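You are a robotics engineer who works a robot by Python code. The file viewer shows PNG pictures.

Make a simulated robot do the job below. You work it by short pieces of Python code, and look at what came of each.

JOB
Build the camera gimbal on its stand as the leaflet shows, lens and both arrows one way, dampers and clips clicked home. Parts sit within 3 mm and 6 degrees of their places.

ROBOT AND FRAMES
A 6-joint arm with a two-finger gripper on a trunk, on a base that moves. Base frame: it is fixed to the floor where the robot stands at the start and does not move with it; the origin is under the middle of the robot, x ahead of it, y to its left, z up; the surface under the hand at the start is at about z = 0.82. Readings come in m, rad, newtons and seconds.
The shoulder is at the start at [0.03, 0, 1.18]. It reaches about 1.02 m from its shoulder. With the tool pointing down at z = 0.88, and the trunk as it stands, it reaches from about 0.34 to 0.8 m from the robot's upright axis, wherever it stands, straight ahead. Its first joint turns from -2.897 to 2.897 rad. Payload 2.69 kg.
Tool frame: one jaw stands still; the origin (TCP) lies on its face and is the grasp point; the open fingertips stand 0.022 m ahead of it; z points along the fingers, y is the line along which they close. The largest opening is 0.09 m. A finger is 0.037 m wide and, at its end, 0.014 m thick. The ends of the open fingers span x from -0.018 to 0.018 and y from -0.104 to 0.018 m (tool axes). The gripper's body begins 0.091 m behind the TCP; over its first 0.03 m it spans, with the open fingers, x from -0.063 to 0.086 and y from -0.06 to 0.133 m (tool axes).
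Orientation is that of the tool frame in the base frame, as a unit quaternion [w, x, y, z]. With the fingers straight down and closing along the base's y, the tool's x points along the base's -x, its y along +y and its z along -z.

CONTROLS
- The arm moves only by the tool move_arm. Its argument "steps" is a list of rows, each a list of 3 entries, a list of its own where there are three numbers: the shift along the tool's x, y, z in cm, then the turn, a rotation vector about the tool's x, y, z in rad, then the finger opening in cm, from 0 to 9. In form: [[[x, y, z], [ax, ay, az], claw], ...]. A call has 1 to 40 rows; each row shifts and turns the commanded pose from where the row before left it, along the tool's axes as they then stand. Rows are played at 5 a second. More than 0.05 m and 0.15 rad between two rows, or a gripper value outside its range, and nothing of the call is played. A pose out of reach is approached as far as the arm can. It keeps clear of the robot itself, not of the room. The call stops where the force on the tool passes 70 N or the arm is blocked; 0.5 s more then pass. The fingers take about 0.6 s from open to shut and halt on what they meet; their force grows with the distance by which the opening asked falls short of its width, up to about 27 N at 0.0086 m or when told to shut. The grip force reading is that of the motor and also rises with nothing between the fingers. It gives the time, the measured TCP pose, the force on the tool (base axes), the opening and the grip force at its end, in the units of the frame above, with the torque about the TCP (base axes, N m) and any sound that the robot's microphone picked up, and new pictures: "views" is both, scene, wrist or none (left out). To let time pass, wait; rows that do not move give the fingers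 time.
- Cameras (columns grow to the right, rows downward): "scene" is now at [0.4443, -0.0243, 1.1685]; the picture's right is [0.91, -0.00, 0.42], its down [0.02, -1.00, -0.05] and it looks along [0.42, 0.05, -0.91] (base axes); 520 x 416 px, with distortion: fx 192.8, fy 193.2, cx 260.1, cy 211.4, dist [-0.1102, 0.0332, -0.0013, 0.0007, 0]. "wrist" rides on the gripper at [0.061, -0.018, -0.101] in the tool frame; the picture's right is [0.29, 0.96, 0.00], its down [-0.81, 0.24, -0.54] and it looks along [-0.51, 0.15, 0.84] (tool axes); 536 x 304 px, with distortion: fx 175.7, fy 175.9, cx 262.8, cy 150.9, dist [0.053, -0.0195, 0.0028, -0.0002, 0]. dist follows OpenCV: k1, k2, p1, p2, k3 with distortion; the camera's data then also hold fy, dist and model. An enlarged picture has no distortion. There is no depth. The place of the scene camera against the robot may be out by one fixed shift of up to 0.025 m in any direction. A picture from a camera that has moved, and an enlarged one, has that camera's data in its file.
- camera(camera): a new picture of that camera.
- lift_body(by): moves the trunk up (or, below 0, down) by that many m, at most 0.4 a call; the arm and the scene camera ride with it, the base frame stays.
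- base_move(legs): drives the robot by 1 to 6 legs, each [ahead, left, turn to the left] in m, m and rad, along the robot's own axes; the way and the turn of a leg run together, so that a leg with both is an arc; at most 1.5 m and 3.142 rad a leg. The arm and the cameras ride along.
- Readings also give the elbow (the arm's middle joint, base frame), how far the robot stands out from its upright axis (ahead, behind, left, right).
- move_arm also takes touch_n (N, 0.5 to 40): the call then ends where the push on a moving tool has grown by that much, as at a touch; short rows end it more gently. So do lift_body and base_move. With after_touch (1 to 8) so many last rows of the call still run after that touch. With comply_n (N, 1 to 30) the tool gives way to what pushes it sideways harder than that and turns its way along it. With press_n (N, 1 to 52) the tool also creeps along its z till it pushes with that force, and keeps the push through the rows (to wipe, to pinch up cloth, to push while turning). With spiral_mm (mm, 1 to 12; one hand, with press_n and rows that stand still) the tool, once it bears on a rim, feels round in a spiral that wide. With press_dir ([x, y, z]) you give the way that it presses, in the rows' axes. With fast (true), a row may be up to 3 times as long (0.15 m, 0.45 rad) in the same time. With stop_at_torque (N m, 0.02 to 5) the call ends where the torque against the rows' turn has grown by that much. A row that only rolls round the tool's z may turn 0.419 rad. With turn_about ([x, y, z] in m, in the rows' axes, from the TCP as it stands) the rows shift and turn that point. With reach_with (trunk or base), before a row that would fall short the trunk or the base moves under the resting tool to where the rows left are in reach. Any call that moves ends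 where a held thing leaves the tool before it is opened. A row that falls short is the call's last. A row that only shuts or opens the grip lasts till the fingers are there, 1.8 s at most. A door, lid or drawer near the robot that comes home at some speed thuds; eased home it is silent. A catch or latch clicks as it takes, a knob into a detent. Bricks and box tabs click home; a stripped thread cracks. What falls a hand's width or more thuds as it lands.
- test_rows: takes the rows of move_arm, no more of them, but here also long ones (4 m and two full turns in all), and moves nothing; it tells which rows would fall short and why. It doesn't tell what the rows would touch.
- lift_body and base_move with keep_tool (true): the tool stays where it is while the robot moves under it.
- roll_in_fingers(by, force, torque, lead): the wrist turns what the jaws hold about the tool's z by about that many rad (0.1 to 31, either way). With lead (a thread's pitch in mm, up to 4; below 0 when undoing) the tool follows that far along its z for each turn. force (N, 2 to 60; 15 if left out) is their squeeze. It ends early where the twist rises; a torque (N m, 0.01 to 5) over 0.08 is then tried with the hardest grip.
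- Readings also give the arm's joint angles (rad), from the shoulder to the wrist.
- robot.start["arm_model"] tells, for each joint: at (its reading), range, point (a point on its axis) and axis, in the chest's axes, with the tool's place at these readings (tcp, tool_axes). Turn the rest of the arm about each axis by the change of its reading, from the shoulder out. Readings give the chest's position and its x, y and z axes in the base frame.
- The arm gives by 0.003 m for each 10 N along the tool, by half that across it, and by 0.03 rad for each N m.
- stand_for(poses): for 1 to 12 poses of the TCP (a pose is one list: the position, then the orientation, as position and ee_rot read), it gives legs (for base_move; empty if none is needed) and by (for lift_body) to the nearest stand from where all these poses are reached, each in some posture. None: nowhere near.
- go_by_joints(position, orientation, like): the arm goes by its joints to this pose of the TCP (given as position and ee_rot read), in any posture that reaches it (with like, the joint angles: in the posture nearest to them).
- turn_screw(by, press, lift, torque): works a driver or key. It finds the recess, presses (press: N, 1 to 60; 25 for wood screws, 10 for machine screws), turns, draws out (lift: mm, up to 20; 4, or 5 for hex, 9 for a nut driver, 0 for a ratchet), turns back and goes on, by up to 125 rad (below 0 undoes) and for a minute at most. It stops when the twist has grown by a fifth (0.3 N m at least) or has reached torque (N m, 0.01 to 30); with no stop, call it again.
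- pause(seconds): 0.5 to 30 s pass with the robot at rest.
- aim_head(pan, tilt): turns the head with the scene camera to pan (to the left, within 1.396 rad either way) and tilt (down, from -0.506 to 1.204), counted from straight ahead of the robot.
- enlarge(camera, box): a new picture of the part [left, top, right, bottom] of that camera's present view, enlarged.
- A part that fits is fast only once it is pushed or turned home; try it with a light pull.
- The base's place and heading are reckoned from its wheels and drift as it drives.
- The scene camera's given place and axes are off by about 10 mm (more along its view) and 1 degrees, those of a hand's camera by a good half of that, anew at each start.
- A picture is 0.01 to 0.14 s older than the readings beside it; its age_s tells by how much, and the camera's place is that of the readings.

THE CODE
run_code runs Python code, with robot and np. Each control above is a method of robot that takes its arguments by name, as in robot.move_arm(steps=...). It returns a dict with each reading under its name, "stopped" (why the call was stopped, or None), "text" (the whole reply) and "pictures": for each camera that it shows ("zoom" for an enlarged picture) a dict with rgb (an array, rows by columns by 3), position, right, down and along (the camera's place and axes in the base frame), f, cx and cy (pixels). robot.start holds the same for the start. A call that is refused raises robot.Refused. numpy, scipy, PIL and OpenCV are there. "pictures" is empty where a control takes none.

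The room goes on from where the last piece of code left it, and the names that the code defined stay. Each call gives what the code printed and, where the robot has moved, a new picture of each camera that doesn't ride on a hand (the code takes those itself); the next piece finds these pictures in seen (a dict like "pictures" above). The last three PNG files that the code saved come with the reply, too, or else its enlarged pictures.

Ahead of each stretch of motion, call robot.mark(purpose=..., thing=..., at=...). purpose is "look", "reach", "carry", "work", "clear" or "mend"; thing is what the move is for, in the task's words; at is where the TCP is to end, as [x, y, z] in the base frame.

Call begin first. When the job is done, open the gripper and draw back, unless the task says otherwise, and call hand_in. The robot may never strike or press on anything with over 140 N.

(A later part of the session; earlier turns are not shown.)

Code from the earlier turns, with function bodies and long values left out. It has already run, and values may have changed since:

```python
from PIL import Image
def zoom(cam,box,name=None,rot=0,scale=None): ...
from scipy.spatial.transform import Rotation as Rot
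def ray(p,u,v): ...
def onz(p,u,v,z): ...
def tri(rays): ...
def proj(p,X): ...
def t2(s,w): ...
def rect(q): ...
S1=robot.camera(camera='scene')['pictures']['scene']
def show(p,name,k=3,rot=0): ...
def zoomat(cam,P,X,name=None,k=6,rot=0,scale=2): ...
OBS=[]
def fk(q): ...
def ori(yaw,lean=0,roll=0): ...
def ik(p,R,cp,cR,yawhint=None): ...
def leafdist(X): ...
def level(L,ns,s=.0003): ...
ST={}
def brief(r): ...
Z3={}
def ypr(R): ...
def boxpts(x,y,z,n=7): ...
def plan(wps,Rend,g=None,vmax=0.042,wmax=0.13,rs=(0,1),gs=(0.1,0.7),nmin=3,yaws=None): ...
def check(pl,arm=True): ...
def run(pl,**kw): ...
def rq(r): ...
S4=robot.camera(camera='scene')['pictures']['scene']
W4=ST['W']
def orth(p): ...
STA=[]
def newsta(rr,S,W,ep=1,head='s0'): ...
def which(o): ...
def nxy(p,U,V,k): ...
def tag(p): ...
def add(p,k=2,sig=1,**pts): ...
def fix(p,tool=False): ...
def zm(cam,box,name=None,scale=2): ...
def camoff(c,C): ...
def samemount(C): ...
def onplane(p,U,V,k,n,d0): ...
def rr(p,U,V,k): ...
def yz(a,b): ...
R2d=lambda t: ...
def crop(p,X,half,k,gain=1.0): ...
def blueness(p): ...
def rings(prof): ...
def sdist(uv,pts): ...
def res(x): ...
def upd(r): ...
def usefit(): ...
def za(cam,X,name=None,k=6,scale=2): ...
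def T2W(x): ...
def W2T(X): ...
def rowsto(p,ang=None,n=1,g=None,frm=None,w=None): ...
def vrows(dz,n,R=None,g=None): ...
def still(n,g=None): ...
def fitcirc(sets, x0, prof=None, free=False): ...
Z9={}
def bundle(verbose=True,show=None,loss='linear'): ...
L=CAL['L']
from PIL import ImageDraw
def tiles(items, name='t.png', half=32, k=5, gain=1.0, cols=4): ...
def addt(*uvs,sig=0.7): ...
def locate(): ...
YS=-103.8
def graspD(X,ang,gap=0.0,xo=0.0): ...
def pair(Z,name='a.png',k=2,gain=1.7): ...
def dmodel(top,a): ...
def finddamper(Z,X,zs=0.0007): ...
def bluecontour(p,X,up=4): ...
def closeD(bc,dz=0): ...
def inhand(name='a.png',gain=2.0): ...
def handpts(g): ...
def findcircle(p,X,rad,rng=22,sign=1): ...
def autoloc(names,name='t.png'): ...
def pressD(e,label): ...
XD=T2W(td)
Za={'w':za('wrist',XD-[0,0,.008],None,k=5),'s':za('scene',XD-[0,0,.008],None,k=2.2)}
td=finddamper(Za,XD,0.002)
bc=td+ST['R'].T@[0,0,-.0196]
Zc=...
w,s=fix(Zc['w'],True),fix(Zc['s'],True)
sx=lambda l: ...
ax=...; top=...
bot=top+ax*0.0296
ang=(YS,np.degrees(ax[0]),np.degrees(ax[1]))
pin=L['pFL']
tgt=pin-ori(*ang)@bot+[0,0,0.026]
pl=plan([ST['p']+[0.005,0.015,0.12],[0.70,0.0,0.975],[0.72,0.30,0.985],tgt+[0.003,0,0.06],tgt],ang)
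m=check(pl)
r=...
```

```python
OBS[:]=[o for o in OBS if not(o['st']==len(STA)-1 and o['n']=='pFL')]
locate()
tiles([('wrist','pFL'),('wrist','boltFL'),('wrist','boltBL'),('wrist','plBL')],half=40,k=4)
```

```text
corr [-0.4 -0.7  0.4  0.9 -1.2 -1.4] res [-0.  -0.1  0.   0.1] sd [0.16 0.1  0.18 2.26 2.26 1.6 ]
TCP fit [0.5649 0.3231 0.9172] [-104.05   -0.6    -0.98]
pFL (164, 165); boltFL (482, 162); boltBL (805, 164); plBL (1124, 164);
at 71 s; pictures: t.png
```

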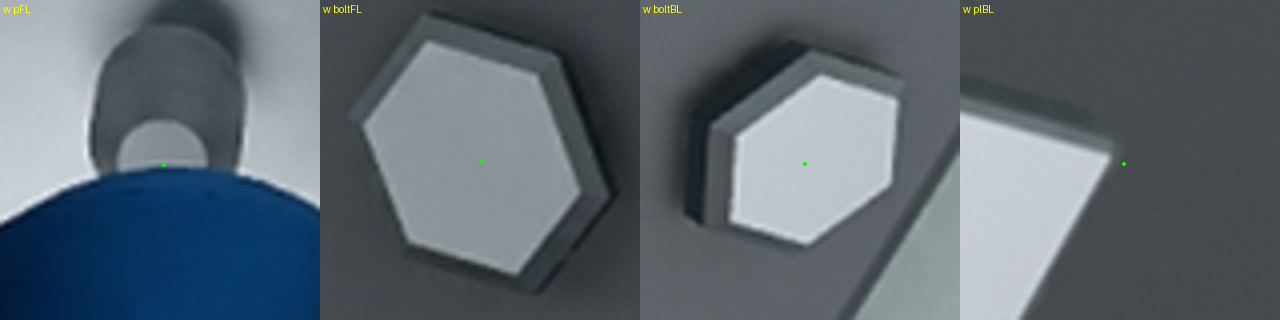

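```python
addt((162,164),(472,158),(814,160));locate();print('pin - bottom',(pin-T2W(bot))*1000)
r=run(rowsto(pin-ST['R']@bot+[0,0,0.002],None,w=[2,3,2,1]))
autoloc(['d1','d2'])
e=pin-T2W(bot);print('pin - bottom',e*1000)
def pressD(e,label,over=0.004):
    robot.mark(purpose='work',thing=label,at=(ST['p']+e-[0,0,0.0066]).tolist())
    r=run(rowsto(ST['p']+[e[0],e[1],e[2]+0.0002],None,1)+vrows(-0.0068-over,9),touch_n=28)
    print('bottom over plate mm',(T2W(bot)[2]-L['plBL'][2])*1000)
    if 'snap' in r['text'] and r['stopped'] is None:
        r=run(vrows(over+0.0007,3)+still(3));print('bottom over plate mm',(T2W(bot)[2]-L['plBL'][2])*1000)
    return r
if np.linalg.norm(e[:2])<0.0011: r=pressD(e,'third damper')
```

```text
corr [-0.3 -0.8  0.1  1.4 -4.3  0.2] res [ 0.5  0.2 -0.4  0.5 -0.8  0.2  1.1 -0.2 -0.6 -0.8] sd [0.05 0.07 0.06 0.67 0.94 0.42]
TCP fit [0.5651 0.3231 0.9168] [-104.14   -0.43   -0.96]
pin - bottom [ -1.8533  -0.7946 -24.1236]
time: 71.9 | position: [0.5628, 0.3228, 0.8943] | ee_rot: [0.006, 0.789, 0.615, 0.011] | force: [0.8, 0.1, 0.9] | torque: [-0.03, -0.02, -0.02] | gripper_width: 0.0187 | grip_force: 26.9 | joint angles: [-0.267, 0.747, 0.0, 2.257, -0.031, 0.11, 2.112] | joints allow a turn about the tool's z of: [0.873, -5.061]
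TCP [0.5629 0.3229 0.8946] [-104.11   -0.58   -1.38]
d1 3.75 d2 4.12 corr [ 0.2 -0.8  0.1  0.6 -0.6 -1. ] res [-0.  -0.   0.   0.1] sd [0.13 0.08 0.15 2.2  2.2  1.74]
TCP fit [0.5631 0.3221 0.8946] [-104.05   -0.54   -1.35]
pin - bottom [-0.0037  0.1872 -1.8783]
time: 74.2 | position: [0.5639, 0.322, 0.8869] | ee_rot: [0.005, 0.789, 0.615, 0.01] | force: [-3.1, 0.8, 13.2] | torque: [0.03, 0.14, 0.02] | gripper_width: 0.0187 | grip_force: 27.3 | joint angles: [-0.265, 0.771, 0.0, 2.244, -0.023, 0.099, 2.105] | joints allow a turn about the tool's z of: [1.047, -5.236] | heard: snap
TCP [0.5636 0.3225 0.8864] [-104.14   -0.53   -1.22]
bottom over plate mm 0.3788026610569428
time: 75.5 | position: [0.5639, 0.322, 0.887] | ee_rot: [0.006, 0.788, 0.615, 0.01] | force: [-2.7, 1.1, -2.3] | mean force: [-2.3, 1.52, -1.76] | torque: [0.03, 0.05, 0.0] | gripper_width: 0.0187 | grip_force: 27.4 | joint angles: [-0.267, 0.77, 0.0, 2.25, -0.028, 0.096, 2.108] | joints allow a turn about the tool's z of: [0.873, -5.236]
TCP [0.5636 0.3225 0.8865] [-104.12   -0.52   -1.29]
bottom over plate mm 0.42247268736317345
at 76 s; pictures: scene, t.png
```

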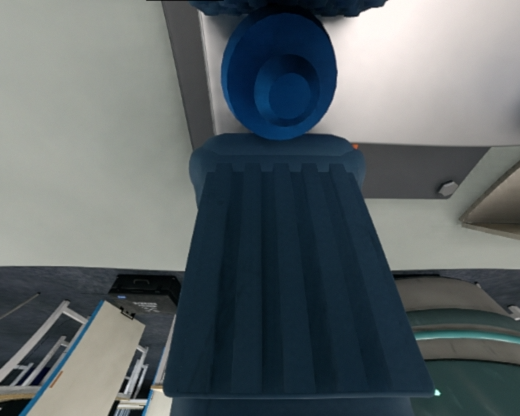

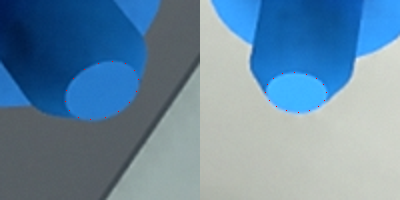

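```python
L['d3']=L['pFL']+[0,0,0.023]
angA=(74.5,10,0);gA,zt=graspD(L['dA'],angA,0.003,0.001);hov=gA+[0,0,0.03]-np.array([0.267,0.964,0])*0.004;print(L['dA'],gA,zt,L['BR'],L['TR'])
wps=lambda:[ST['p']+[0,0.003,0.1],[0.50,0.27,1.11],[0.42,0.0,1.10],[0.345,-0.27,1.07],hov]
pl=plan(wps(),angA,rs=(0.06,0.8));check(pl)
print(np.array([np.r_[p,ypr(R)[0]] for p,R,_ in pl[1]]).round(3))
print(leafdist(handpts(3.3)@ori(*angA).T+gA).min())
```

```text
[ 0.3704 -0.2561  0.8505] [ 0.3571 -0.2538  0.8443] 0.013129738222946809 [ 0.3202 -0.194   0.824 ] [ 0.4658 -0.2348  1.0867]
rows 33 leaflet gap mm [86 85 93 93 93 95 87 77 70 66 67 70 71 73 73 71 69 66 61 56 52 49 46 44 43 41 32 19 15 19 21 20 19]
forearm 0.134 qmin [-0.26  0.01  1.77 -0.05  0.13 -2.71  0.  ] qmax [1.249 0.952 2.554 0.242 0.803 2.094 0.   ]
every row is in reach
[[   0.563    0.323    0.9   -104.115]
 [   0.562    0.322    0.927 -104.115]
 [   0.557    0.319    0.967 -100.37 ]
 [   0.549    0.312    1.005  -93.329]
 [   0.538    0.303    1.036  -86.13 ]
 [   0.525    0.291    1.06   -78.932]
 [   0.513    0.274    1.078  -71.733]
 [   0.502    0.253    1.089  -64.535]
 [   0.493    0.231    1.097  -57.337]
 [   0.484    0.209    1.102  -50.138]
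 [   0.477    0.188    1.104  -42.94 ]
 [   0.47     0.166    1.105  -35.741]
 [   0.463    0.145    1.105  -28.543]
 [   0.457    0.124    1.105  -21.345]
 [   0.45     0.102    1.104  -14.146]
 [   0.444    0.081    1.103   -6.948]
 [   0.438    0.06     1.101    0.251]
 [   0.432    0.038    1.1      7.449]
 [   0.425    0.017    1.099   14.647]
 [   0.419   -0.006    1.097   21.846]
 [   0.412   -0.029    1.095   29.044]
 [   0.406   -0.053    1.093   36.243]
 [   0.398   -0.078    1.091   43.441]
 [   0.391   -0.105    1.088   50.639]
 [   0.383   -0.134    1.085   57.838]
 [   0.374   -0.167    1.078   65.036]
 [   0.365   -0.202    1.061   71.913]
 [   0.358   -0.229    1.031   74.5  ]
 [   0.355   -0.246    0.995   74.5  ]
 [   0.354   -0.255    0.955   74.5  ]
 [   0.354   -0.259    0.915   74.5  ]
 [   0.355   -0.258    0.888   74.5  ]
 [   0.356   -0.258    0.874   74.5  ]]
0.015359283086287675
at 76 s; pictures: scene
```

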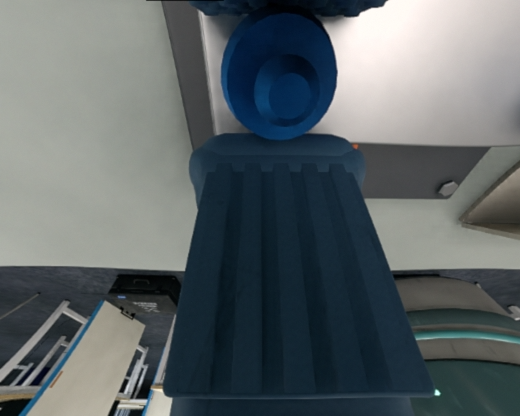

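```python
angA=(74.5,11,0);gA,zt=graspD(L['dA'],angA,0.003,0.001);hov=gA+[0,0,0.03]-np.array([0.267,0.964,0])*0.005
wps=lambda:[ST['p']+[0,0.003,0.1],[0.515,0.27,1.115],[0.428,-0.02,1.11],[0.335,-0.32,1.07],hov]
pl=plan(wps(),angA,rs=(0.06,0.8));m=check(pl)
if m>0.018:
    robot.mark(purpose='clear',thing='third damper',at=ST['p'].tolist())
    r=run([[[0,0.03,0.02],[0,0,0],2.6],[[0,0.12,0],[0,0,0],3.3]])
    robot.mark(purpose='reach',thing='fourth damper',at=gA.tolist())
    r=run(plan(wps(),angA,rs=(0.06,0.8)));print(r['stands out'])
    Za={'w':za('wrist',L['dA']-[0,0,.008],None,k=6)};td=finddamper(Za,L['dA'],0.002);show(ST['W'],'w.png',2)
    print(proj(fix(ST['W']),[L['BR'],(L['BR']*2+L['TR'])/3])*2)
```

```text
rows 33 leaflet gap mm [86 85 93 92 93 92 81 69 60 57 59 61 63 65 65 63 62 60 57 53 50 47 44 42 40 37 32 36 44 40 33 26 22]
forearm 0.138 qmin [-0.26  0.02  1.74 -0.05  0.13 -2.72  0.  ] qmax [1.27  0.958 2.513 0.248 0.887 2.094 0.   ]
every row is in reach
time: 76.8 | position: [0.565, 0.3221, 0.8871] | ee_rot: [0.006, 0.788, 0.615, 0.009] | force: [0.1, 0.4, -0.4] | torque: [0.02, -0.03, 0.04] | gripper_width: 0.0326 | grip_force: 0.0 | joint angles: [-0.264, 0.768, 0.0, 2.244, -0.03, 0.105, 2.108] | joints allow a turn about the tool's z of: [0.873, -5.061]
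TCP [0.5651 0.3221 0.887 ] [-104.1    -0.46   -1.2 ]
time: 84.5 | position: [0.3571, -0.2587, 0.8728] | ee_rot: [0.078, -0.604, 0.791, 0.058] | force: [-0.4, -0.6, 0.4] | torque: [0.02, 0.0, -0.04] | gripper_width: 0.0326 | grip_force: 0.0 | joint angles: [1.251, 0.951, 0.0, 1.759, 0.194, 0.6, -2.724] | joints allow a turn about the tool's z of: [5.585, -0.175]
TCP [ 0.3569 -0.2597  0.8728] [74.62 11.2   0.1 ]
[0.275, 0.27, 0.27, 0.587]
top in tool [ -1.96 -13.18  23.36] pred [ -2.61 -12.03  23.35] med res px 0.33
[[591.1759 316.2984]
 [481.7493 458.5976]]
at 85 s; pictures: scene, w.png
```

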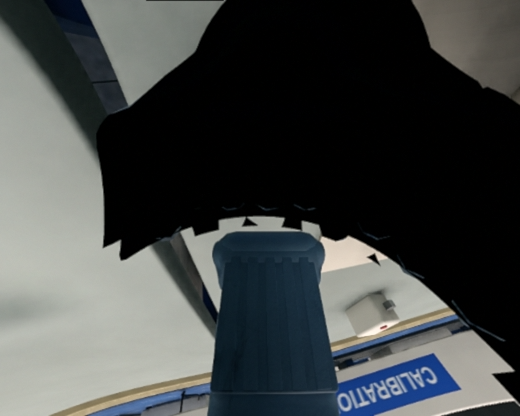

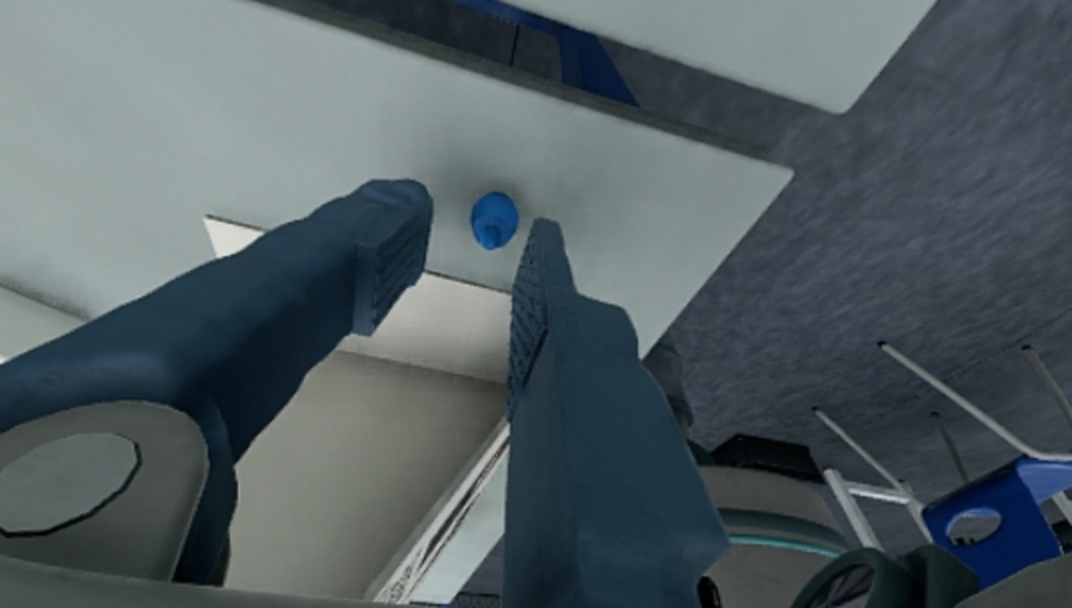

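```python
XD=T2W(td);a=ypr(ST['R']);gA,zt=graspD(XD,a,0.0018,0.001);gA[2]-=0.0003
r=run(rowsto(gA,None,w=[3,3,3,2,1,0.5]),touch_n=3)
Za={'w':za('wrist',XD-[0,0,.008],None,k=5)};td=finddamper(Za,XD,0.002)
bc=td+ST['R'].T@[0,0,-.0196];print('band centre',bc*1000)
if abs(bc[0])<0.004 and -0.016<bc[1]<-0.01 and bc[2]<0.0145:
    r=closeD(bc-[0.001,0,0],dz=float(np.clip((bc[2]-0.0127)*100,-0.07,0.1)))
    Zc={'w':inhand()}
```

```text
time: 86.3 | position: [0.3599, -0.2549, 0.8445] | ee_rot: [0.077, -0.604, 0.791, 0.059] | force: [-0.7, 0.0, -0.1] | torque: [-0.03, 0.03, -0.03] | gripper_width: 0.0326 | grip_force: 0.1 | joint angles: [1.244, 1.007, 0.0, 1.745, 0.209, 0.559, -2.735] | joints allow a turn about the tool's z of: [5.76, -0.175]
TCP [ 0.3597 -0.2554  0.8446] [74.67 11.2  -0.01]
top in tool [ -2.81 -12.15  -5.93] pred [ -2.62 -11.64  -5.32] med res px 0.41
band centre [  0.9979 -12.1512  13.2918]
time: 88.2 | position: [0.3601, -0.2551, 0.845] | ee_rot: [0.078, -0.602, 0.792, 0.059] | force: [1.0, -1.0, 1.7] | mean force: [0.02, 0.37, 1.29] | torque: [0.01, 0.01, 0.0] | gripper_width: 0.0182 | grip_force: 24.6 | joint angles: [1.243, 1.009, 0.0, 1.742, 0.209, 0.56, -2.735] | joints allow a turn about the tool's z of: [5.76, -0.175]
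TCP [ 0.3601 -0.2555  0.8444] [74.56 11.25  0.03]
at 88 s; pictures: scene, a.png
```

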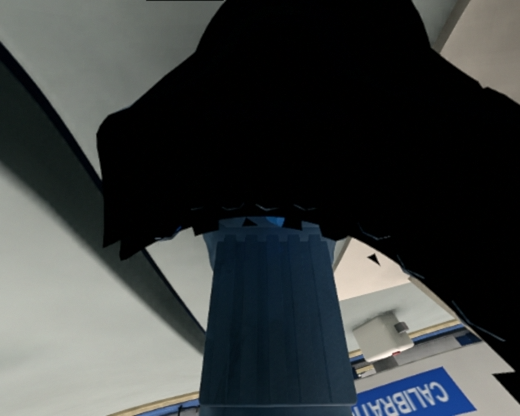

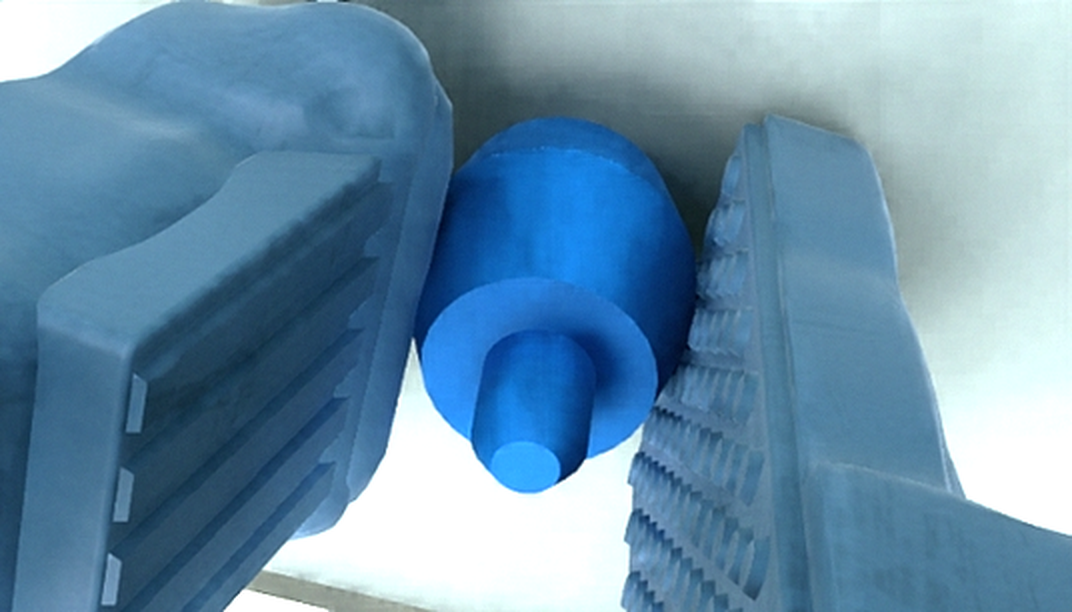

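```python
w=fix(Zc['w'],True)
top,ax=fitcirc([(w,2,0,[(490,465),(561,468),(525,441),(527,492)]),(w,2,1,[(422,362),(657,380),(535,277),(610,449),(452,428)])],[-2,-11,-8,0.19,0])
ax=np.array([0.198,-0.01,1]);ax/=np.linalg.norm(ax);bot=top+ax*0.0296
ang=(YS,11.2,-0.6);pin=L['pBR'];tgt=pin-ori(*ang)@bot+[0,0,0.02]
robot.mark(purpose='carry',thing='fourth damper',at=(tgt-[0,0,0.027]).tolist())
r=run(rowsto(ST['p']+[-0.003,-0.009,0.045],None,w=[1,2,2,1]))
p=za('wrist',T2W(top),None);c,ee,sc=findcircle(p,T2W(top),0.0022,14);sh_=c-proj(fix(p,True),top)[0];print('in hand shift px',sh_,sc)
wps=lambda:[[0.335,-0.32,1.07],[0.428,-0.02,1.11],[0.53,0.30,1.115],tgt+[0.004,0.03,0.09],tgt]
pl=plan(wps(),ang,rs=(0.17,0.85));m=check(pl);print(np.array([np.r_[p,ypr(R)[0]] for p,R,_ in pl[1]]).round(3)[-8:])
if m>0.018 and np.linalg.norm(sh_)<4 and r['gripper_width']>0.0178:
    r=run(pl);autoloc(['pBR','d1','d2','d3'])
    print('pin - bottom',(pin-T2W(bot))*1000,ST['R']@ax)
    Zc={'w':za('wrist',T2W([0,-.011,.012]),None,k=5),'s':za('scene',T2W([0,-.012,0]),None,k=2.2)};pair(Zc,k=1,gain=2.2)
```

```text
top [-2.42 -9.88 -6.58] axis deg [10.7 -1.3] [] rms 0.045
time: 89.4 | position: [0.3567, -0.2645, 0.8894] | ee_rot: [0.078, -0.604, 0.791, 0.06] | force: [-0.4, 0.0, -0.7] | torque: [-0.01, 0.0, 0.03] | gripper_width: 0.0182 | grip_force: 23.9 | joint angles: [1.253, 0.922, 0.0, 1.754, 0.183, 0.635, -2.717] | joints allow a turn about the tool's z of: [5.585, -0.175]
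TCP [ 0.3568 -0.2643  0.8896] [74.67 11.28  0.01]
in hand shift px [-0.8  0.6] 3.8725158379164264
rows 34 leaflet gap mm [31 38 45 44 35 33 38 40 43 46 49 53 57 59 60 61 63 63 61 59 58 57 56 55 53 56 66 79 83 75 62 50 41 37]
forearm 0.133 qmin [-0.27 -0.01  1.73 -0.49  0.39 -2.71  0.  ] qmax [1.272 0.91  2.566 0.351 0.894 2.401 0.003]
would fall short: row 19, 20, 21, 22, 23, 24, 25 (row 19: joint 3 at its end (1 is at the shoulder); short by 0.019 m and 0.105 rad; another posture of the arm reaches the last pose; with reach_with the robot looks for a place from which the rows are in reach)
[[   0.528    0.254    1.101  -86.004]
 [   0.548    0.276    1.088  -93.317]
 [   0.575    0.282    1.062 -100.551]
 [   0.597    0.271    1.03  -103.8  ]
 [   0.611    0.258    0.993 -103.8  ]
 [   0.618    0.245    0.955 -103.8  ]
 [   0.619    0.236    0.929 -103.8  ]
 [   0.619    0.232    0.915 -103.8  ]]
time: 93.6 | position: [0.4535, 0.0566, 1.1097] | ee_rot: [0.094, 0.179, 0.979, -0.013] | force: [-0.3, -1.2, -0.2] | torque: [0.0, 0.01, 0.0] | gripper_width: 0.0182 | grip_force: 24.0 | joint angles: [0.555, -0.002, 0.0, 2.559, 0.117, 0.398, -0.298] | out of reach, approached as far as the arm can: row 19 (row 19: joint 3 at its end (1 is at the shoulder); short by 0.021 m and 0.122 rad) | joints allow a turn about the tool's z of: [3.316, -2.618]
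TCP [0.4534 0.0561 1.1093] [-20.74  10.98  -0.49]
pBR 3.84 d1 3.91 d2 4.03 d3 3.93 corr [  4.3   2.9 -11.4 -13.2   4.4   3. ] res [ 9.  -5.3 -2.5  4.8 -4.9  0.2 -0.1 -0.3] sd [0.44 0.4  0.55 1.49 1.56 1.06]
TCP fit [0.4577 0.059  1.0979] [-20.91  10.72  -1.28]
pin - bottom [ 153.9726  183.7529 -202.2736] [-0.0034  0.0143 -0.9999]
at 94 s; pictures: scene, t.png, a.png
```

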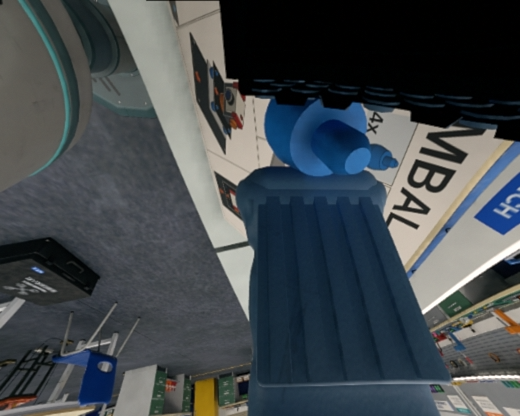

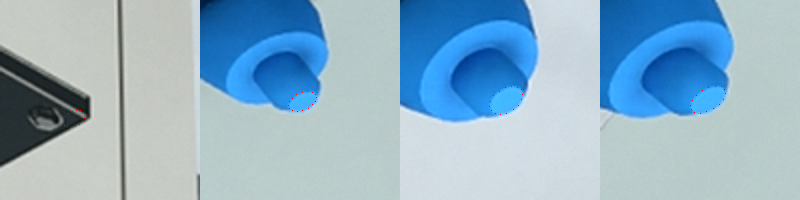

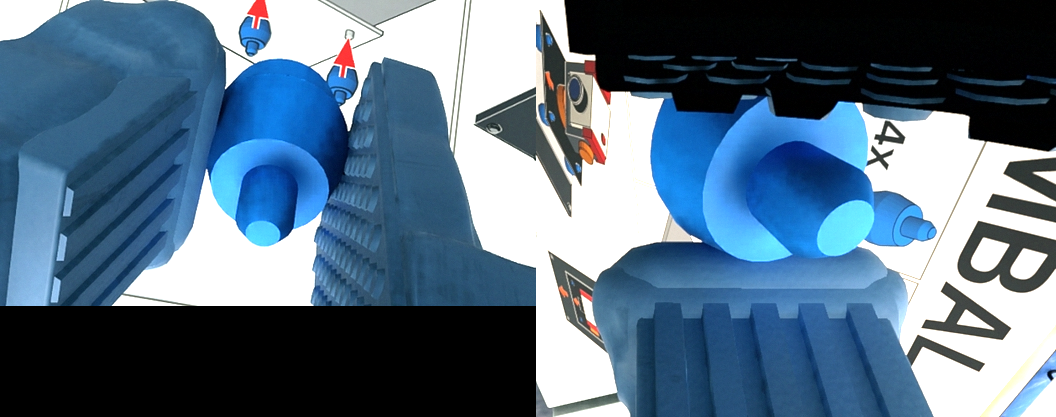

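```python
OBS[:]=[o for o in OBS if not(o['st']==len(STA)-1 and o['n']=='pBR')];locate()
print(robot.test_rows(steps=still(1))['text'])
_check=check
def check(pl,arm=True):
    m=_check(pl,arm);return m if robot.test_rows(steps=pl[0])['text'].startswith('every row') else -1
wps=lambda:[[0.50,0.14,1.135],[0.545,0.31,1.12],tgt+[0.004,0.03,0.09],tgt]
pl=plan(wps(),ang,rs=(0,0.62));m=check(pl);print(m)
```

```text
corr [ 0.4  0.  -0.8 -0.1 -1.4 -0.8] res [ 0.5 -0.2 -0.1 -0.3 -0.4  0.4] sd [0.48 0.45 0.67 1.56 1.78 1.13]
TCP fit [0.4538 0.0561 1.1085] [-20.7   11.06  -0.49]
every row is in reach
rows 18 leaflet gap mm [59 57 54 52 51 50 50 52 61 72 84 93 88 78 63 50 41 37]
forearm 0.133 qmin [-0.29 -0.02  2.07 -0.48  0.4  -0.17  0.  ] qmax [0.5   0.765 2.554 0.072 0.736 2.395 0.   ]
every row is in reach
0.03716231320350796
at 94 s; pictures: scene
```

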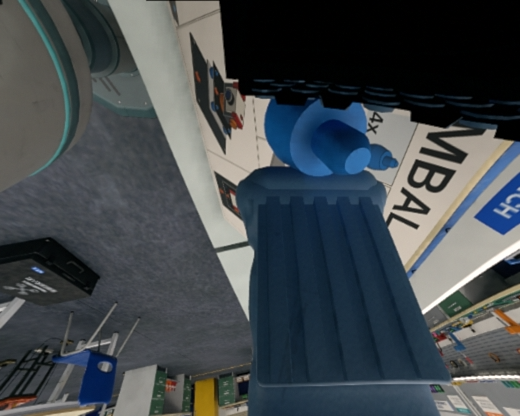

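```python
tgt=pin-ori(*ang)@bot+[0,0,0.027]
r=run(plan(wps(),ang,rs=(0,0.62)));autoloc(['pBR','d2','d3'])
print('pin - bottom',(pin-T2W(bot))*1000,ST['R']@ax)
Zc={'w':za('wrist',T2W([0,-.011,.012]),None,k=5),'s':za('scene',T2W([0,-.012,0]),None,k=2.2)};pair(Zc,k=1,gain=2.2)
```

```text
time: 98.0 | position: [0.6181, 0.2324, 0.9226] | ee_rot: [0.067, 0.782, 0.615, -0.075] | force: [-0.2, 0.3, 0.0] | torque: [-0.03, 0.02, 0.01] | gripper_width: 0.0182 | grip_force: 24.2 | joint angles: [-0.134, 0.738, 0.0, 2.091, -0.492, 0.415, 2.403] | joints allow a turn about the tool's z of: [0.524, -5.411]
TCP [0.6184 0.2317 0.922 ] [-103.74   11.49   -0.72]
pBR 3.66 d2 3.72 corr [-0.3 -1.2  0.2  0.4  0.  -1.7] res [-0.  -0.1  0.   0.1] sd [0.12 0.15 0.15 2.36 2.4  1.27]
TCP fit [0.6182 0.2306 0.9221] [-103.64   11.49   -0.68]
pin - bottom [  0.852    1.6629 -26.6516] [ 0.0006 -0.0053 -1.    ]
at 98 s; pictures: scene, t.png, a.png
```

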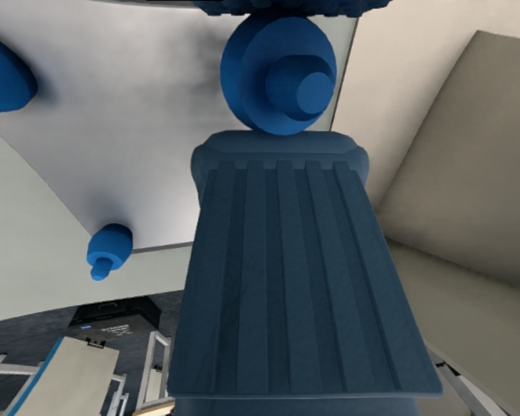

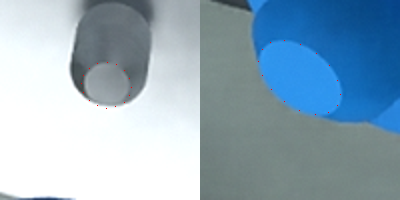

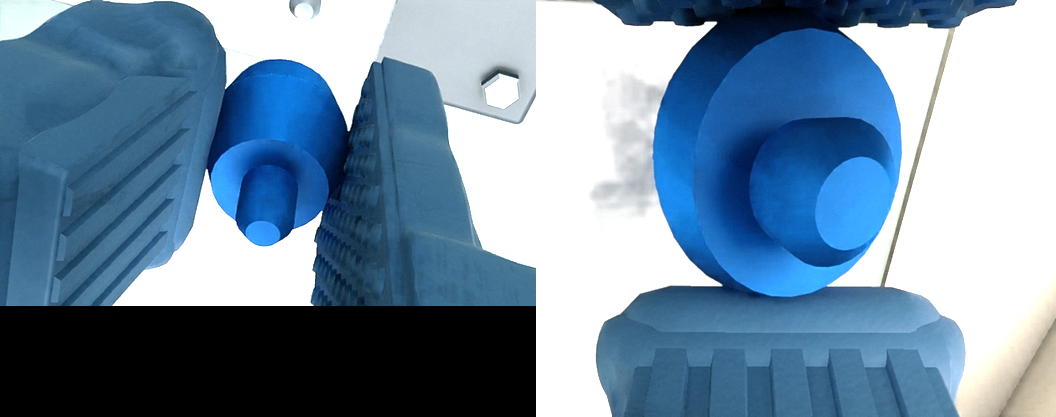

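```python
w,s=fix(Zc['w'],True),fix(Zc['s'],True)
top,ax=fitcirc([(w,1,0,[(244,232),(280,234),(262,220.5),(263,246)]),(w,1,1,[(210.5,181),(328.5,190),(267,139),(305,224.5),(226,214)]),(s,1,0,sx([(815,210),(891,195),(862,156),(843,250)])),(s,1,1,sx([(695,175),(902,140),(810,28),(788,297)]))],[0,-11,-8,0.2,0])
bot=top+ax*0.0296
add(Zc['w'],1,1,boltBR=(501,92));locate();print('pin - bottom',(pin-T2W(bot))*1000,ST['R']@ax)
r=run(rowsto(pin-ST['R']@bot+[0,0,0.002],None,w=[2,3,2,1]))
autoloc(['d2','d1'],'a.png')
tiles([('wrist','boltBR'),('scene','d2')],half=40,k=4,gain=1.2)
```

```text
top [-2.41 -9.99 -6.73] axis deg [10.8 -1.2] [] rms 0.09
corr [-0.3 -1.2  0.2  0.6 -1.5 -1.5] res [ 0.1 -0.4 -0.   0.2 -0.1  0.4] sd [0.11 0.13 0.1  1.56 2.04 1.11]
TCP fit [0.6182 0.2306 0.9221] [-103.65   11.58   -0.67]
pin - bottom [  1.2942   1.7147 -26.7948] [-0.0117 -0.0105 -0.9999]
time: 99.1 | position: [0.6201, 0.2325, 0.8967] | ee_rot: [0.067, 0.782, 0.615, -0.075] | force: [-0.4, -0.6, 0.5] | torque: [0.01, 0.02, -0.02] | gripper_width: 0.0182 | grip_force: 24.3 | joint angles: [-0.136, 0.799, 0.0, 2.073, -0.541, 0.379, 2.459] | joints allow a turn about the tool's z of: [0.524, -5.411]
TCP [0.6195 0.2325 0.8974] [-103.72   11.5    -0.72]
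d2 3.67 corr [ 0.1 -0.8  0.4  0.2 -0.  -0.6] res [0. 0.] sd [0.56 0.41 0.62 2.47 2.5  2.44]
TCP fit [0.6195 0.2317 0.8978] [-103.69   11.5    -0.71]
boltBR (165, 163); d2 (484, 165);
at 99 s; pictures: scene, a.png, t.png
```

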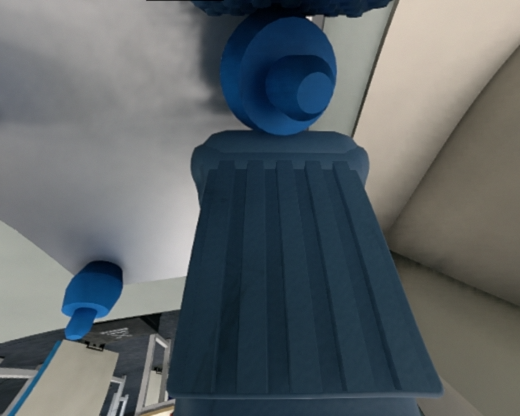

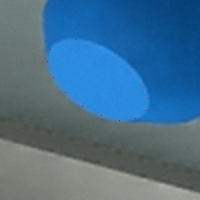

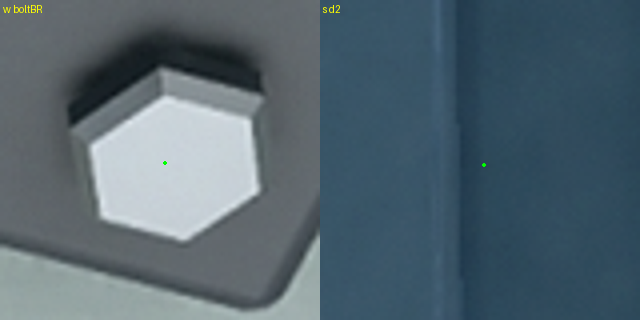

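```python
addt((175,168));locate()
e=pin-T2W(bot);print('pin - bottom',e*1000)
if np.linalg.norm(e[:2])<0.0012: r=pressD(e,'fourth damper',0.0045)
p=za('wrist',T2W(top),None);c,ee,sc=findcircle(p,T2W(top),0.0022,25);print('in hand shift px',c-proj(fix(p,True),top)[0],sc)
```

```text
corr [-0.3 -1.  -0.   0.9  0.4 -1.3] res [ 0.  0. -0. -0.] sd [0.19 0.11 0.1  2.24 2.21 1.58]
TCP fit [0.6192 0.2315 0.8974] [-103.65   11.47   -0.66]
pin - bottom [ 0.2734  0.7355 -2.0297]
time: 101.3 | position: [0.621, 0.2335, 0.8888] | ee_rot: [0.068, 0.782, 0.615, -0.074] | force: [-0.1, 0.8, 9.4] | torque: [0.09, -0.03, 0.04] | gripper_width: 0.0182 | grip_force: 24.2 | joint angles: [-0.136, 0.822, 0.0, 2.066, -0.559, 0.363, 2.477] | joints allow a turn about the tool's z of: [0.524, -5.411]
TCP [0.6201 0.2331 0.8885] [-103.65   11.41   -0.83]
bottom over plate mm -0.03553666894917651
in hand shift px [-0.   0.2] 3.9088726193123278
at 101 s; pictures: scene, 306_zoom.png
```

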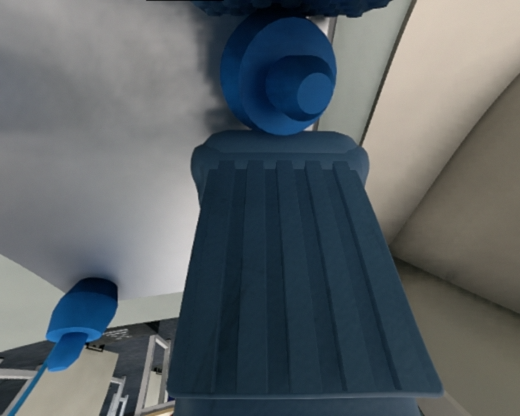

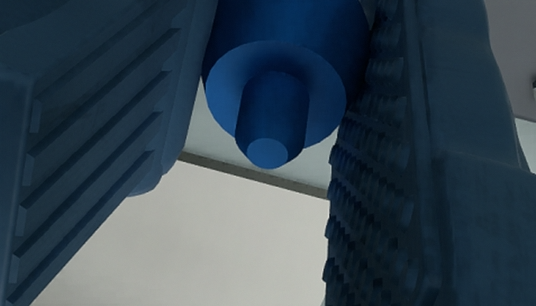

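```python
r=run(vrows(-0.0028,3),touch_n=20)
print('bottom over plate mm',(T2W(bot)[2]-L['plBL'][2])*1000)
if 'snap' in r['text'] and r['stopped'] is None:
    r=run(vrows(0.0073+0.0008,3)+still(3));print('bottom over plate mm',(T2W(bot)[2]-L['plBL'][2])*1000)
```

```text
time: 102.1 | position: [0.621, 0.2335, 0.8887] | ee_rot: [0.066, 0.782, 0.615, -0.073] | force: [-1.2, 0.4, 19.3] | torque: [0.19, -0.02, 0.04] | gripper_width: 0.0182 | grip_force: 24.0 | joint angles: [-0.134, 0.822, 0.0, 2.065, -0.553, 0.363, 2.471] | joints allow a turn about the tool's z of: [0.524, -5.411]
TCP [0.62   0.2331 0.8884] [-103.66   11.25   -0.8 ]
bottom over plate mm -0.11118331333892506
at 102 s; pictures: scene
```

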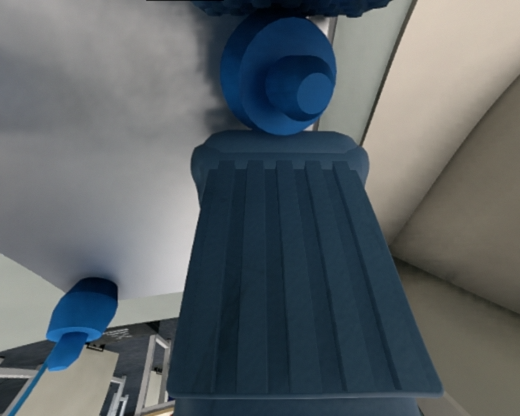

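```python
bc=top+ax*0.0196
r=run([[[0,0,0],[-0.002,0.0175,0],0.0]]*3+still(2),turn_about=bc.tolist())
print('bottom over plate mm',(T2W(bot)[2]-L['plBL'][2])*1000)
```

```text
time: 103.2 | position: [0.6197, 0.2323, 0.8887] | ee_rot: [0.05, 0.785, 0.615, -0.056] | force: [-4.5, 0.9, 17.5] | mean force: [-3.67, 1.95, 17.44] | torque: [0.0, 0.11, -0.03] | gripper_width: 0.0182 | grip_force: 24.3 | joint angles: [-0.11, 0.817, 0.0, 2.073, -0.468, 0.325, 2.37] | joints allow a turn about the tool's z of: [0.524, -5.411] | heard: snap
TCP [0.6191 0.2326 0.8884] [-103.87    8.59   -0.58]
bottom over plate mm -0.17763154195904463
at 103 s; pictures: scene
```

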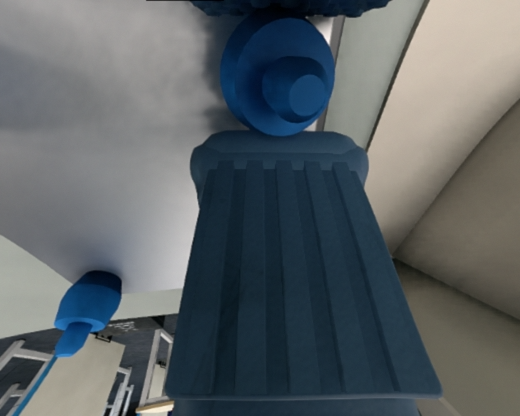

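```python
r=run(vrows(0.0074,3)+still(3));print('bottom over plate mm',(T2W(bot)[2]-L['plBL'][2])*1000)
YC=np.mean([L[n] for n in('hA','hB','hC','hD')],0);d=(L['hB']-L['hA'])+(L['hC']-L['hD']);YA=np.degrees(np.arctan2(d[1],d[0]));print(YC,YA)
RY=Rot.from_euler('z',YA,degrees=True).as_matrix()
for n in('hA','hB','hC','hD','yA','yB','yC','yD','t1','t2','t3','t4','xb','xf','yarrow'): print(n,((L[n]-YC)@RY*1000).round(1))
def box(x,y,z):
    c=np.array([[a,b,d] for a in x for b in y for d in z],float);return [c[[i,j]] for i in range(8) for j in range(i) if bin(i^j).count('1')==1]
def circ(c,r): 
    p=rings([(r,0)])+c;return [np.r_[p,p[:1]]]
def overlay(p,lines,R,t,name,k=3,gain=1.5,tool=False,boxc=None):
    im=Image.fromarray(np.clip(p['rgb']*float(gain),0,255).astype(np.uint8));im=im.resize((im.width*k,im.height*k),Image.BICUBIC);d=ImageDraw.Draw(im);P=fix(p,tool)
    for l in lines: d.line([tuple(q) for q in (proj(P,l/1000@R.T+t)+.5)*k-.5],fill=(0,255,0),width=1)
    if boxc: im=im.crop(boxc)
    im.save(name)
YM=box((-52,52),(-52,52),(0,-3))+box((-37,37),(-14,14),(12,20))+circ([0,0,0],21)+circ([0,0,12],21)
for sx_ in(-1,1):
    YM+=box((26*sx_,37*sx_),(-14,14),(20,42))
    for sy in(-1,1): YM+=circ([38*sx_,38*sy,0],4.7)+box((26*sx_,37*sx_),(5.5*sy,14*sy),(42,59.5))
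overlay(Z9['d'],YM,RY,YC,'a.png',3,2,boxc=(280,250,1150,900));overlay(Z3['yoke'],YM,RY,YC,'b.png',3,1.5,boxc=(330,280,1050,800))
```

```text
time: 104.5 | position: [0.6196, 0.2323, 0.8888] | ee_rot: [0.051, 0.785, 0.615, -0.054] | force: [-0.2, 2.3, -4.2] | mean force: [0.14, 1.54, -3.06] | torque: [-0.05, -0.03, -0.04] | gripper_width: 0.0182 | grip_force: 23.8 | joint angles: [-0.112, 0.812, 0.0, 2.084, -0.482, 0.316, 2.386] | joints allow a turn about the tool's z of: [0.524, -5.411]
TCP [0.6199 0.2325 0.8889] [-103.89    8.54   -0.81]
bottom over plate mm 0.35118730950500776
[0.7868 0.2205 0.8395] 32.55965609910257
hA [-37.9  37.9   0. ]
hB [37.8 37.9  0. ]
hC [ 38.1 -37.9   0. ]
hD [-37.9 -37.9  -0.1]
yA [-52.2  51.4  -0.1]
yB [51.1 51.4  0.1]
yC [ 51.7 -51.6  -0.1]
yD [-51.9 -51.4  -0.2]
t1 [-31.7   9.8  59.5]
t2 [-31.6 -10.1  59.5]
t3 [30.8 10.2 59.7]
t4 [ 31.  -10.   59.3]
xb [27.  13.3 20.3]
xf [ 26.2 -13.4  20.9]
yarrow [  0.  -49.3   0.5]
at 105 s; pictures: scene, a.png, b.png
```

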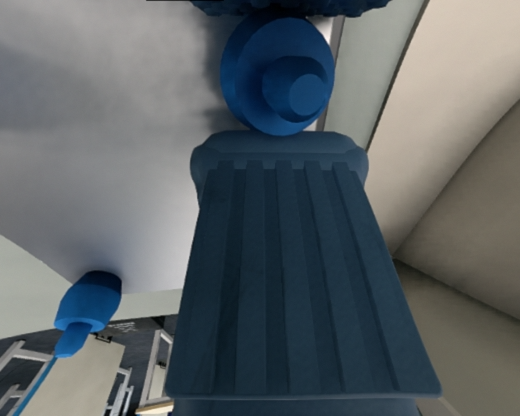

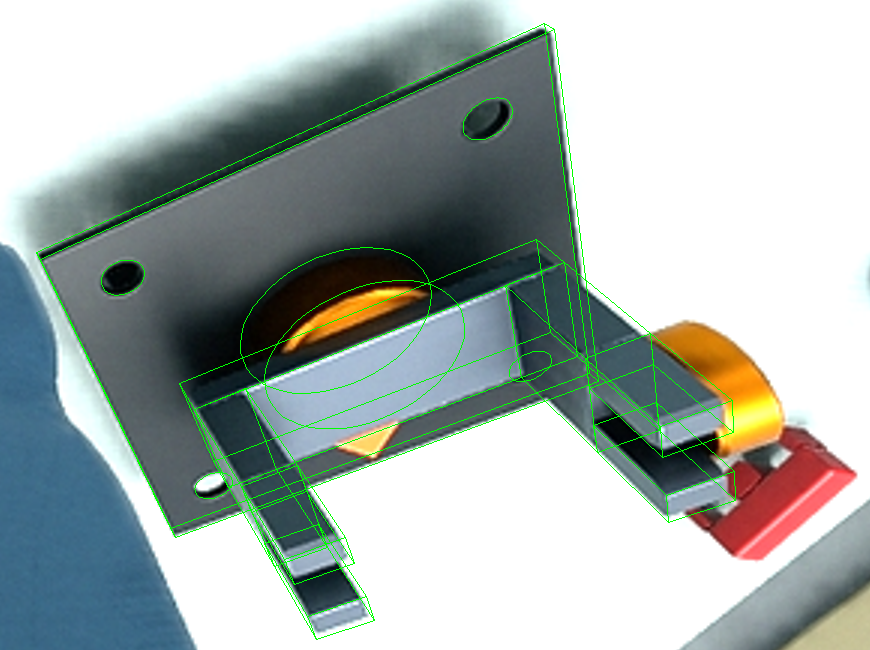

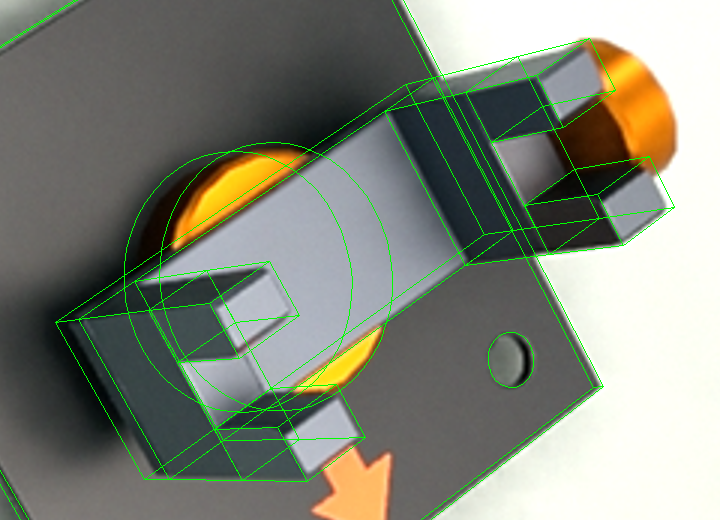

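```python
L['d4']=L['pBR']+[0,0,0.023]
angY=(YA,0,0);Rg=ori(*angY);gY=YC-Rg@[0,-0.0235,0.0208];hov=gY+[0,0,0.04];print(gY)
wps=lambda:[ST['p']+[0.002,0.006,0.09],hov+[-0.01,0,0.10],hov+[0,0,0.05],hov]
pl=plan(wps(),angY,g=5.5,rs=(0.13,0.8),gs=(0.3,0.7));m=check(pl);print(np.array([np.r_[p,ypr(R)[0]] for p,R,_ in pl[1]]).round(3)[[0,1,2,3,-7,-6,-5,-4,-3,-2,-1]])
if m>0.018:
    robot.mark(purpose='clear',thing='fourth damper',at=ST['p'].tolist())
    r=run([[[0,0.03,0.03],[0,0,0],2.6],[[0,0.12,0],[0,0,0],3.3]])
    robot.mark(purpose='reach',thing='yoke plate',at=gY.tolist())
    r=run(plan(wps(),angY,g=5.5,rs=(0.13,0.8),gs=(0.3,0.7)))
    show(ST['W'],'w.png',2);tiles([('wrist','hA'),('wrist','hD'),('wrist','t1'),('wrist','t2')],half=80,k=2,gain=2.0)
```

```text
[0.7741 0.2403 0.8603]
rows 23 leaflet gap mm [ 37  37  31  27  24  23  31  42  49  54  56  53  47  43  49  64  82  98 110 114 115 115 118]
forearm 0.12 qmin [-0.12  0.63  1.57 -0.43  0.35 -0.53  0.  ] qmax [-0.037  0.971  2.078  0.011  0.689  2.335  0.   ]
every row is in reach
[[   0.621    0.233    0.903 -103.887]
 [   0.625    0.235    0.928 -103.37 ]
 [   0.631    0.236    0.944  -96.05 ]
 [   0.637    0.237    0.955  -88.729]
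 [   0.745    0.24     0.992    6.436]
 [   0.755    0.24     0.989   13.757]
 [   0.765    0.24     0.983   21.077]
 [   0.77     0.24     0.97    28.397]
 [   0.773    0.24     0.942   32.56 ]
 [   0.774    0.24     0.914   32.56 ]
 [   0.774    0.24     0.9     32.56 ]]
time: 106.6 | position: [0.6217, 0.233, 0.8892] | ee_rot: [0.051, 0.782, 0.619, -0.055] | force: [0.8, -0.3, 0.1] | torque: [-0.02, 0.01, 0.0] | gripper_width: 0.0333 | grip_force: 0.1 | joint angles: [-0.112, 0.812, 0.0, 2.079, -0.478, 0.321, 2.372] | joints allow a turn about the tool's z of: [0.524, -5.411]
TCP [0.621  0.2325 0.8889] [-103.39    8.58   -0.73]
time: 111.7 | position: [0.7746, 0.2389, 0.9016] | ee_rot: [0.002, -0.279, 0.96, -0.001] | force: [-0.5, 0.3, 0.4] | torque: [-0.02, -0.02, -0.02] | gripper_width: 0.0552 | grip_force: 0.0 | joint angles: [-0.037, 0.958, 0.0, 1.587, -0.002, 0.592, -0.529] | joints allow a turn about the tool's z of: [3.491, -2.443]
TCP [0.7744 0.2386 0.9016] [32.39  0.1   0.1 ]
hA (162, 161); hD (482, 162); t1 (801, 161); t2 (1121, 162);
at 112 s; pictures: scene, w.png, t.png
```

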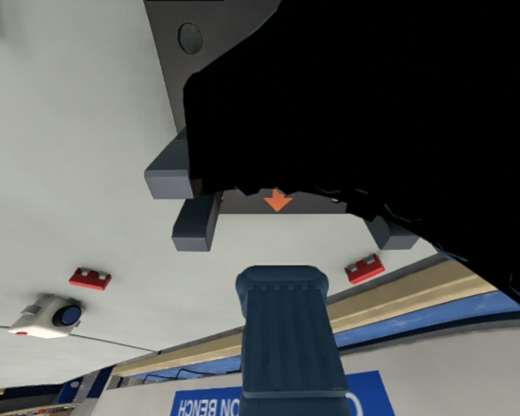

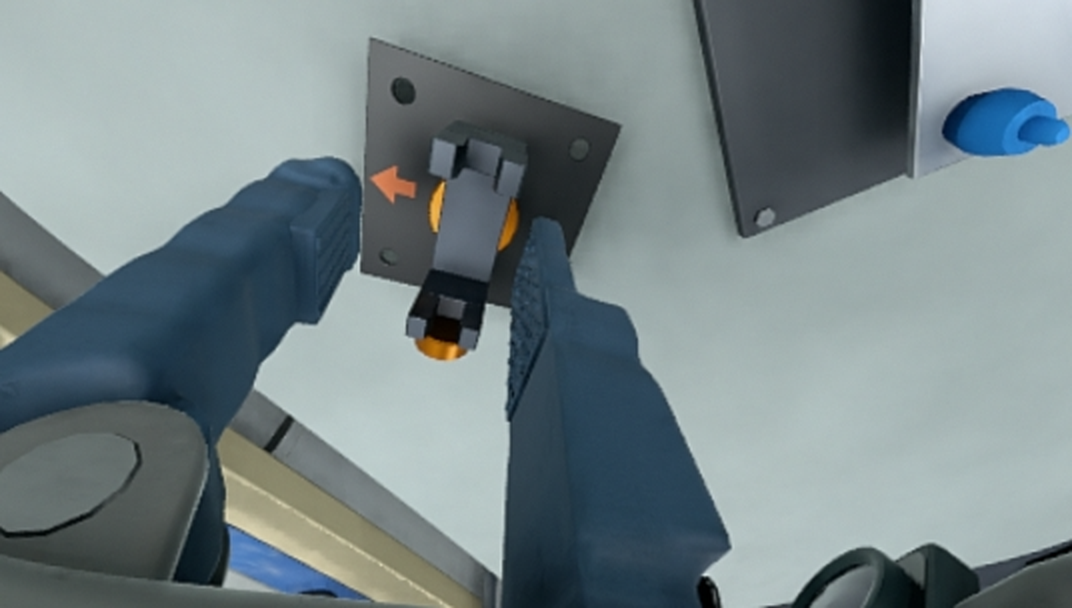

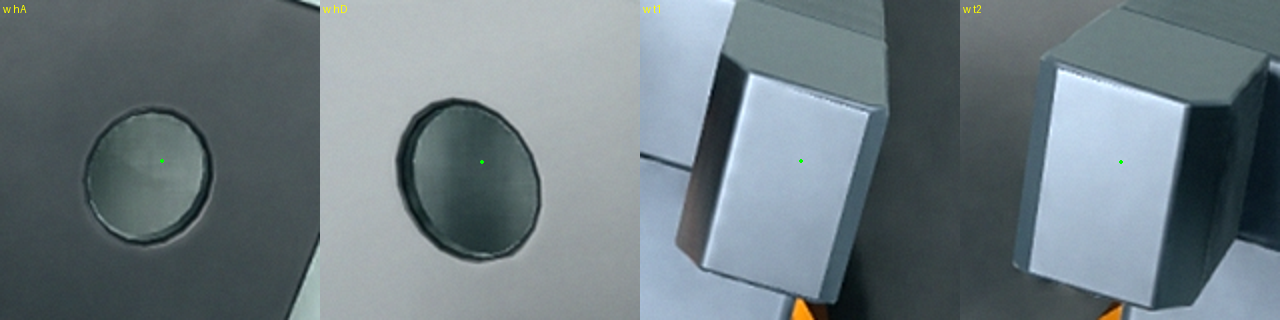

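```python
addt((148,176),(468,180));locate()
Zy=zm('wrist',[140,10,330,190],None)
Zy2=zm('wrist',[170,52,310,132],None);Zy3=zm('wrist',[165,118,285,186],None)
def showg(p,name,k=2,gain=1.8): Image.fromarray(np.clip(p['rgb']*float(gain),0,255).astype(np.uint8)).resize((int(p['rgb'].shape[1]*k),int(p['rgb'].shape[0]*k)),Image.LANCZOS).save(name)
showg(Zy2,'a.png',2.5);showg(Zy3,'b.png',2,2.2)
print(proj(fix(Zy3),[L['hC'],L['t3'],L['t4']])*2)
```

```text
corr [-1.3 -0.1 -0.5 -0.5  0.4  0.7] res [-0. -0.  0. -0.] sd [0.16 0.16 0.19 2.44 2.45 0.84]
TCP fit [0.7731 0.2385 0.9011] [32.35  0.08  0.07]
[[257.5844  96.2837]
 [614.504  467.5611]
 [376.877  414.6322]]
at 112 s; pictures: a.png, b.png
```

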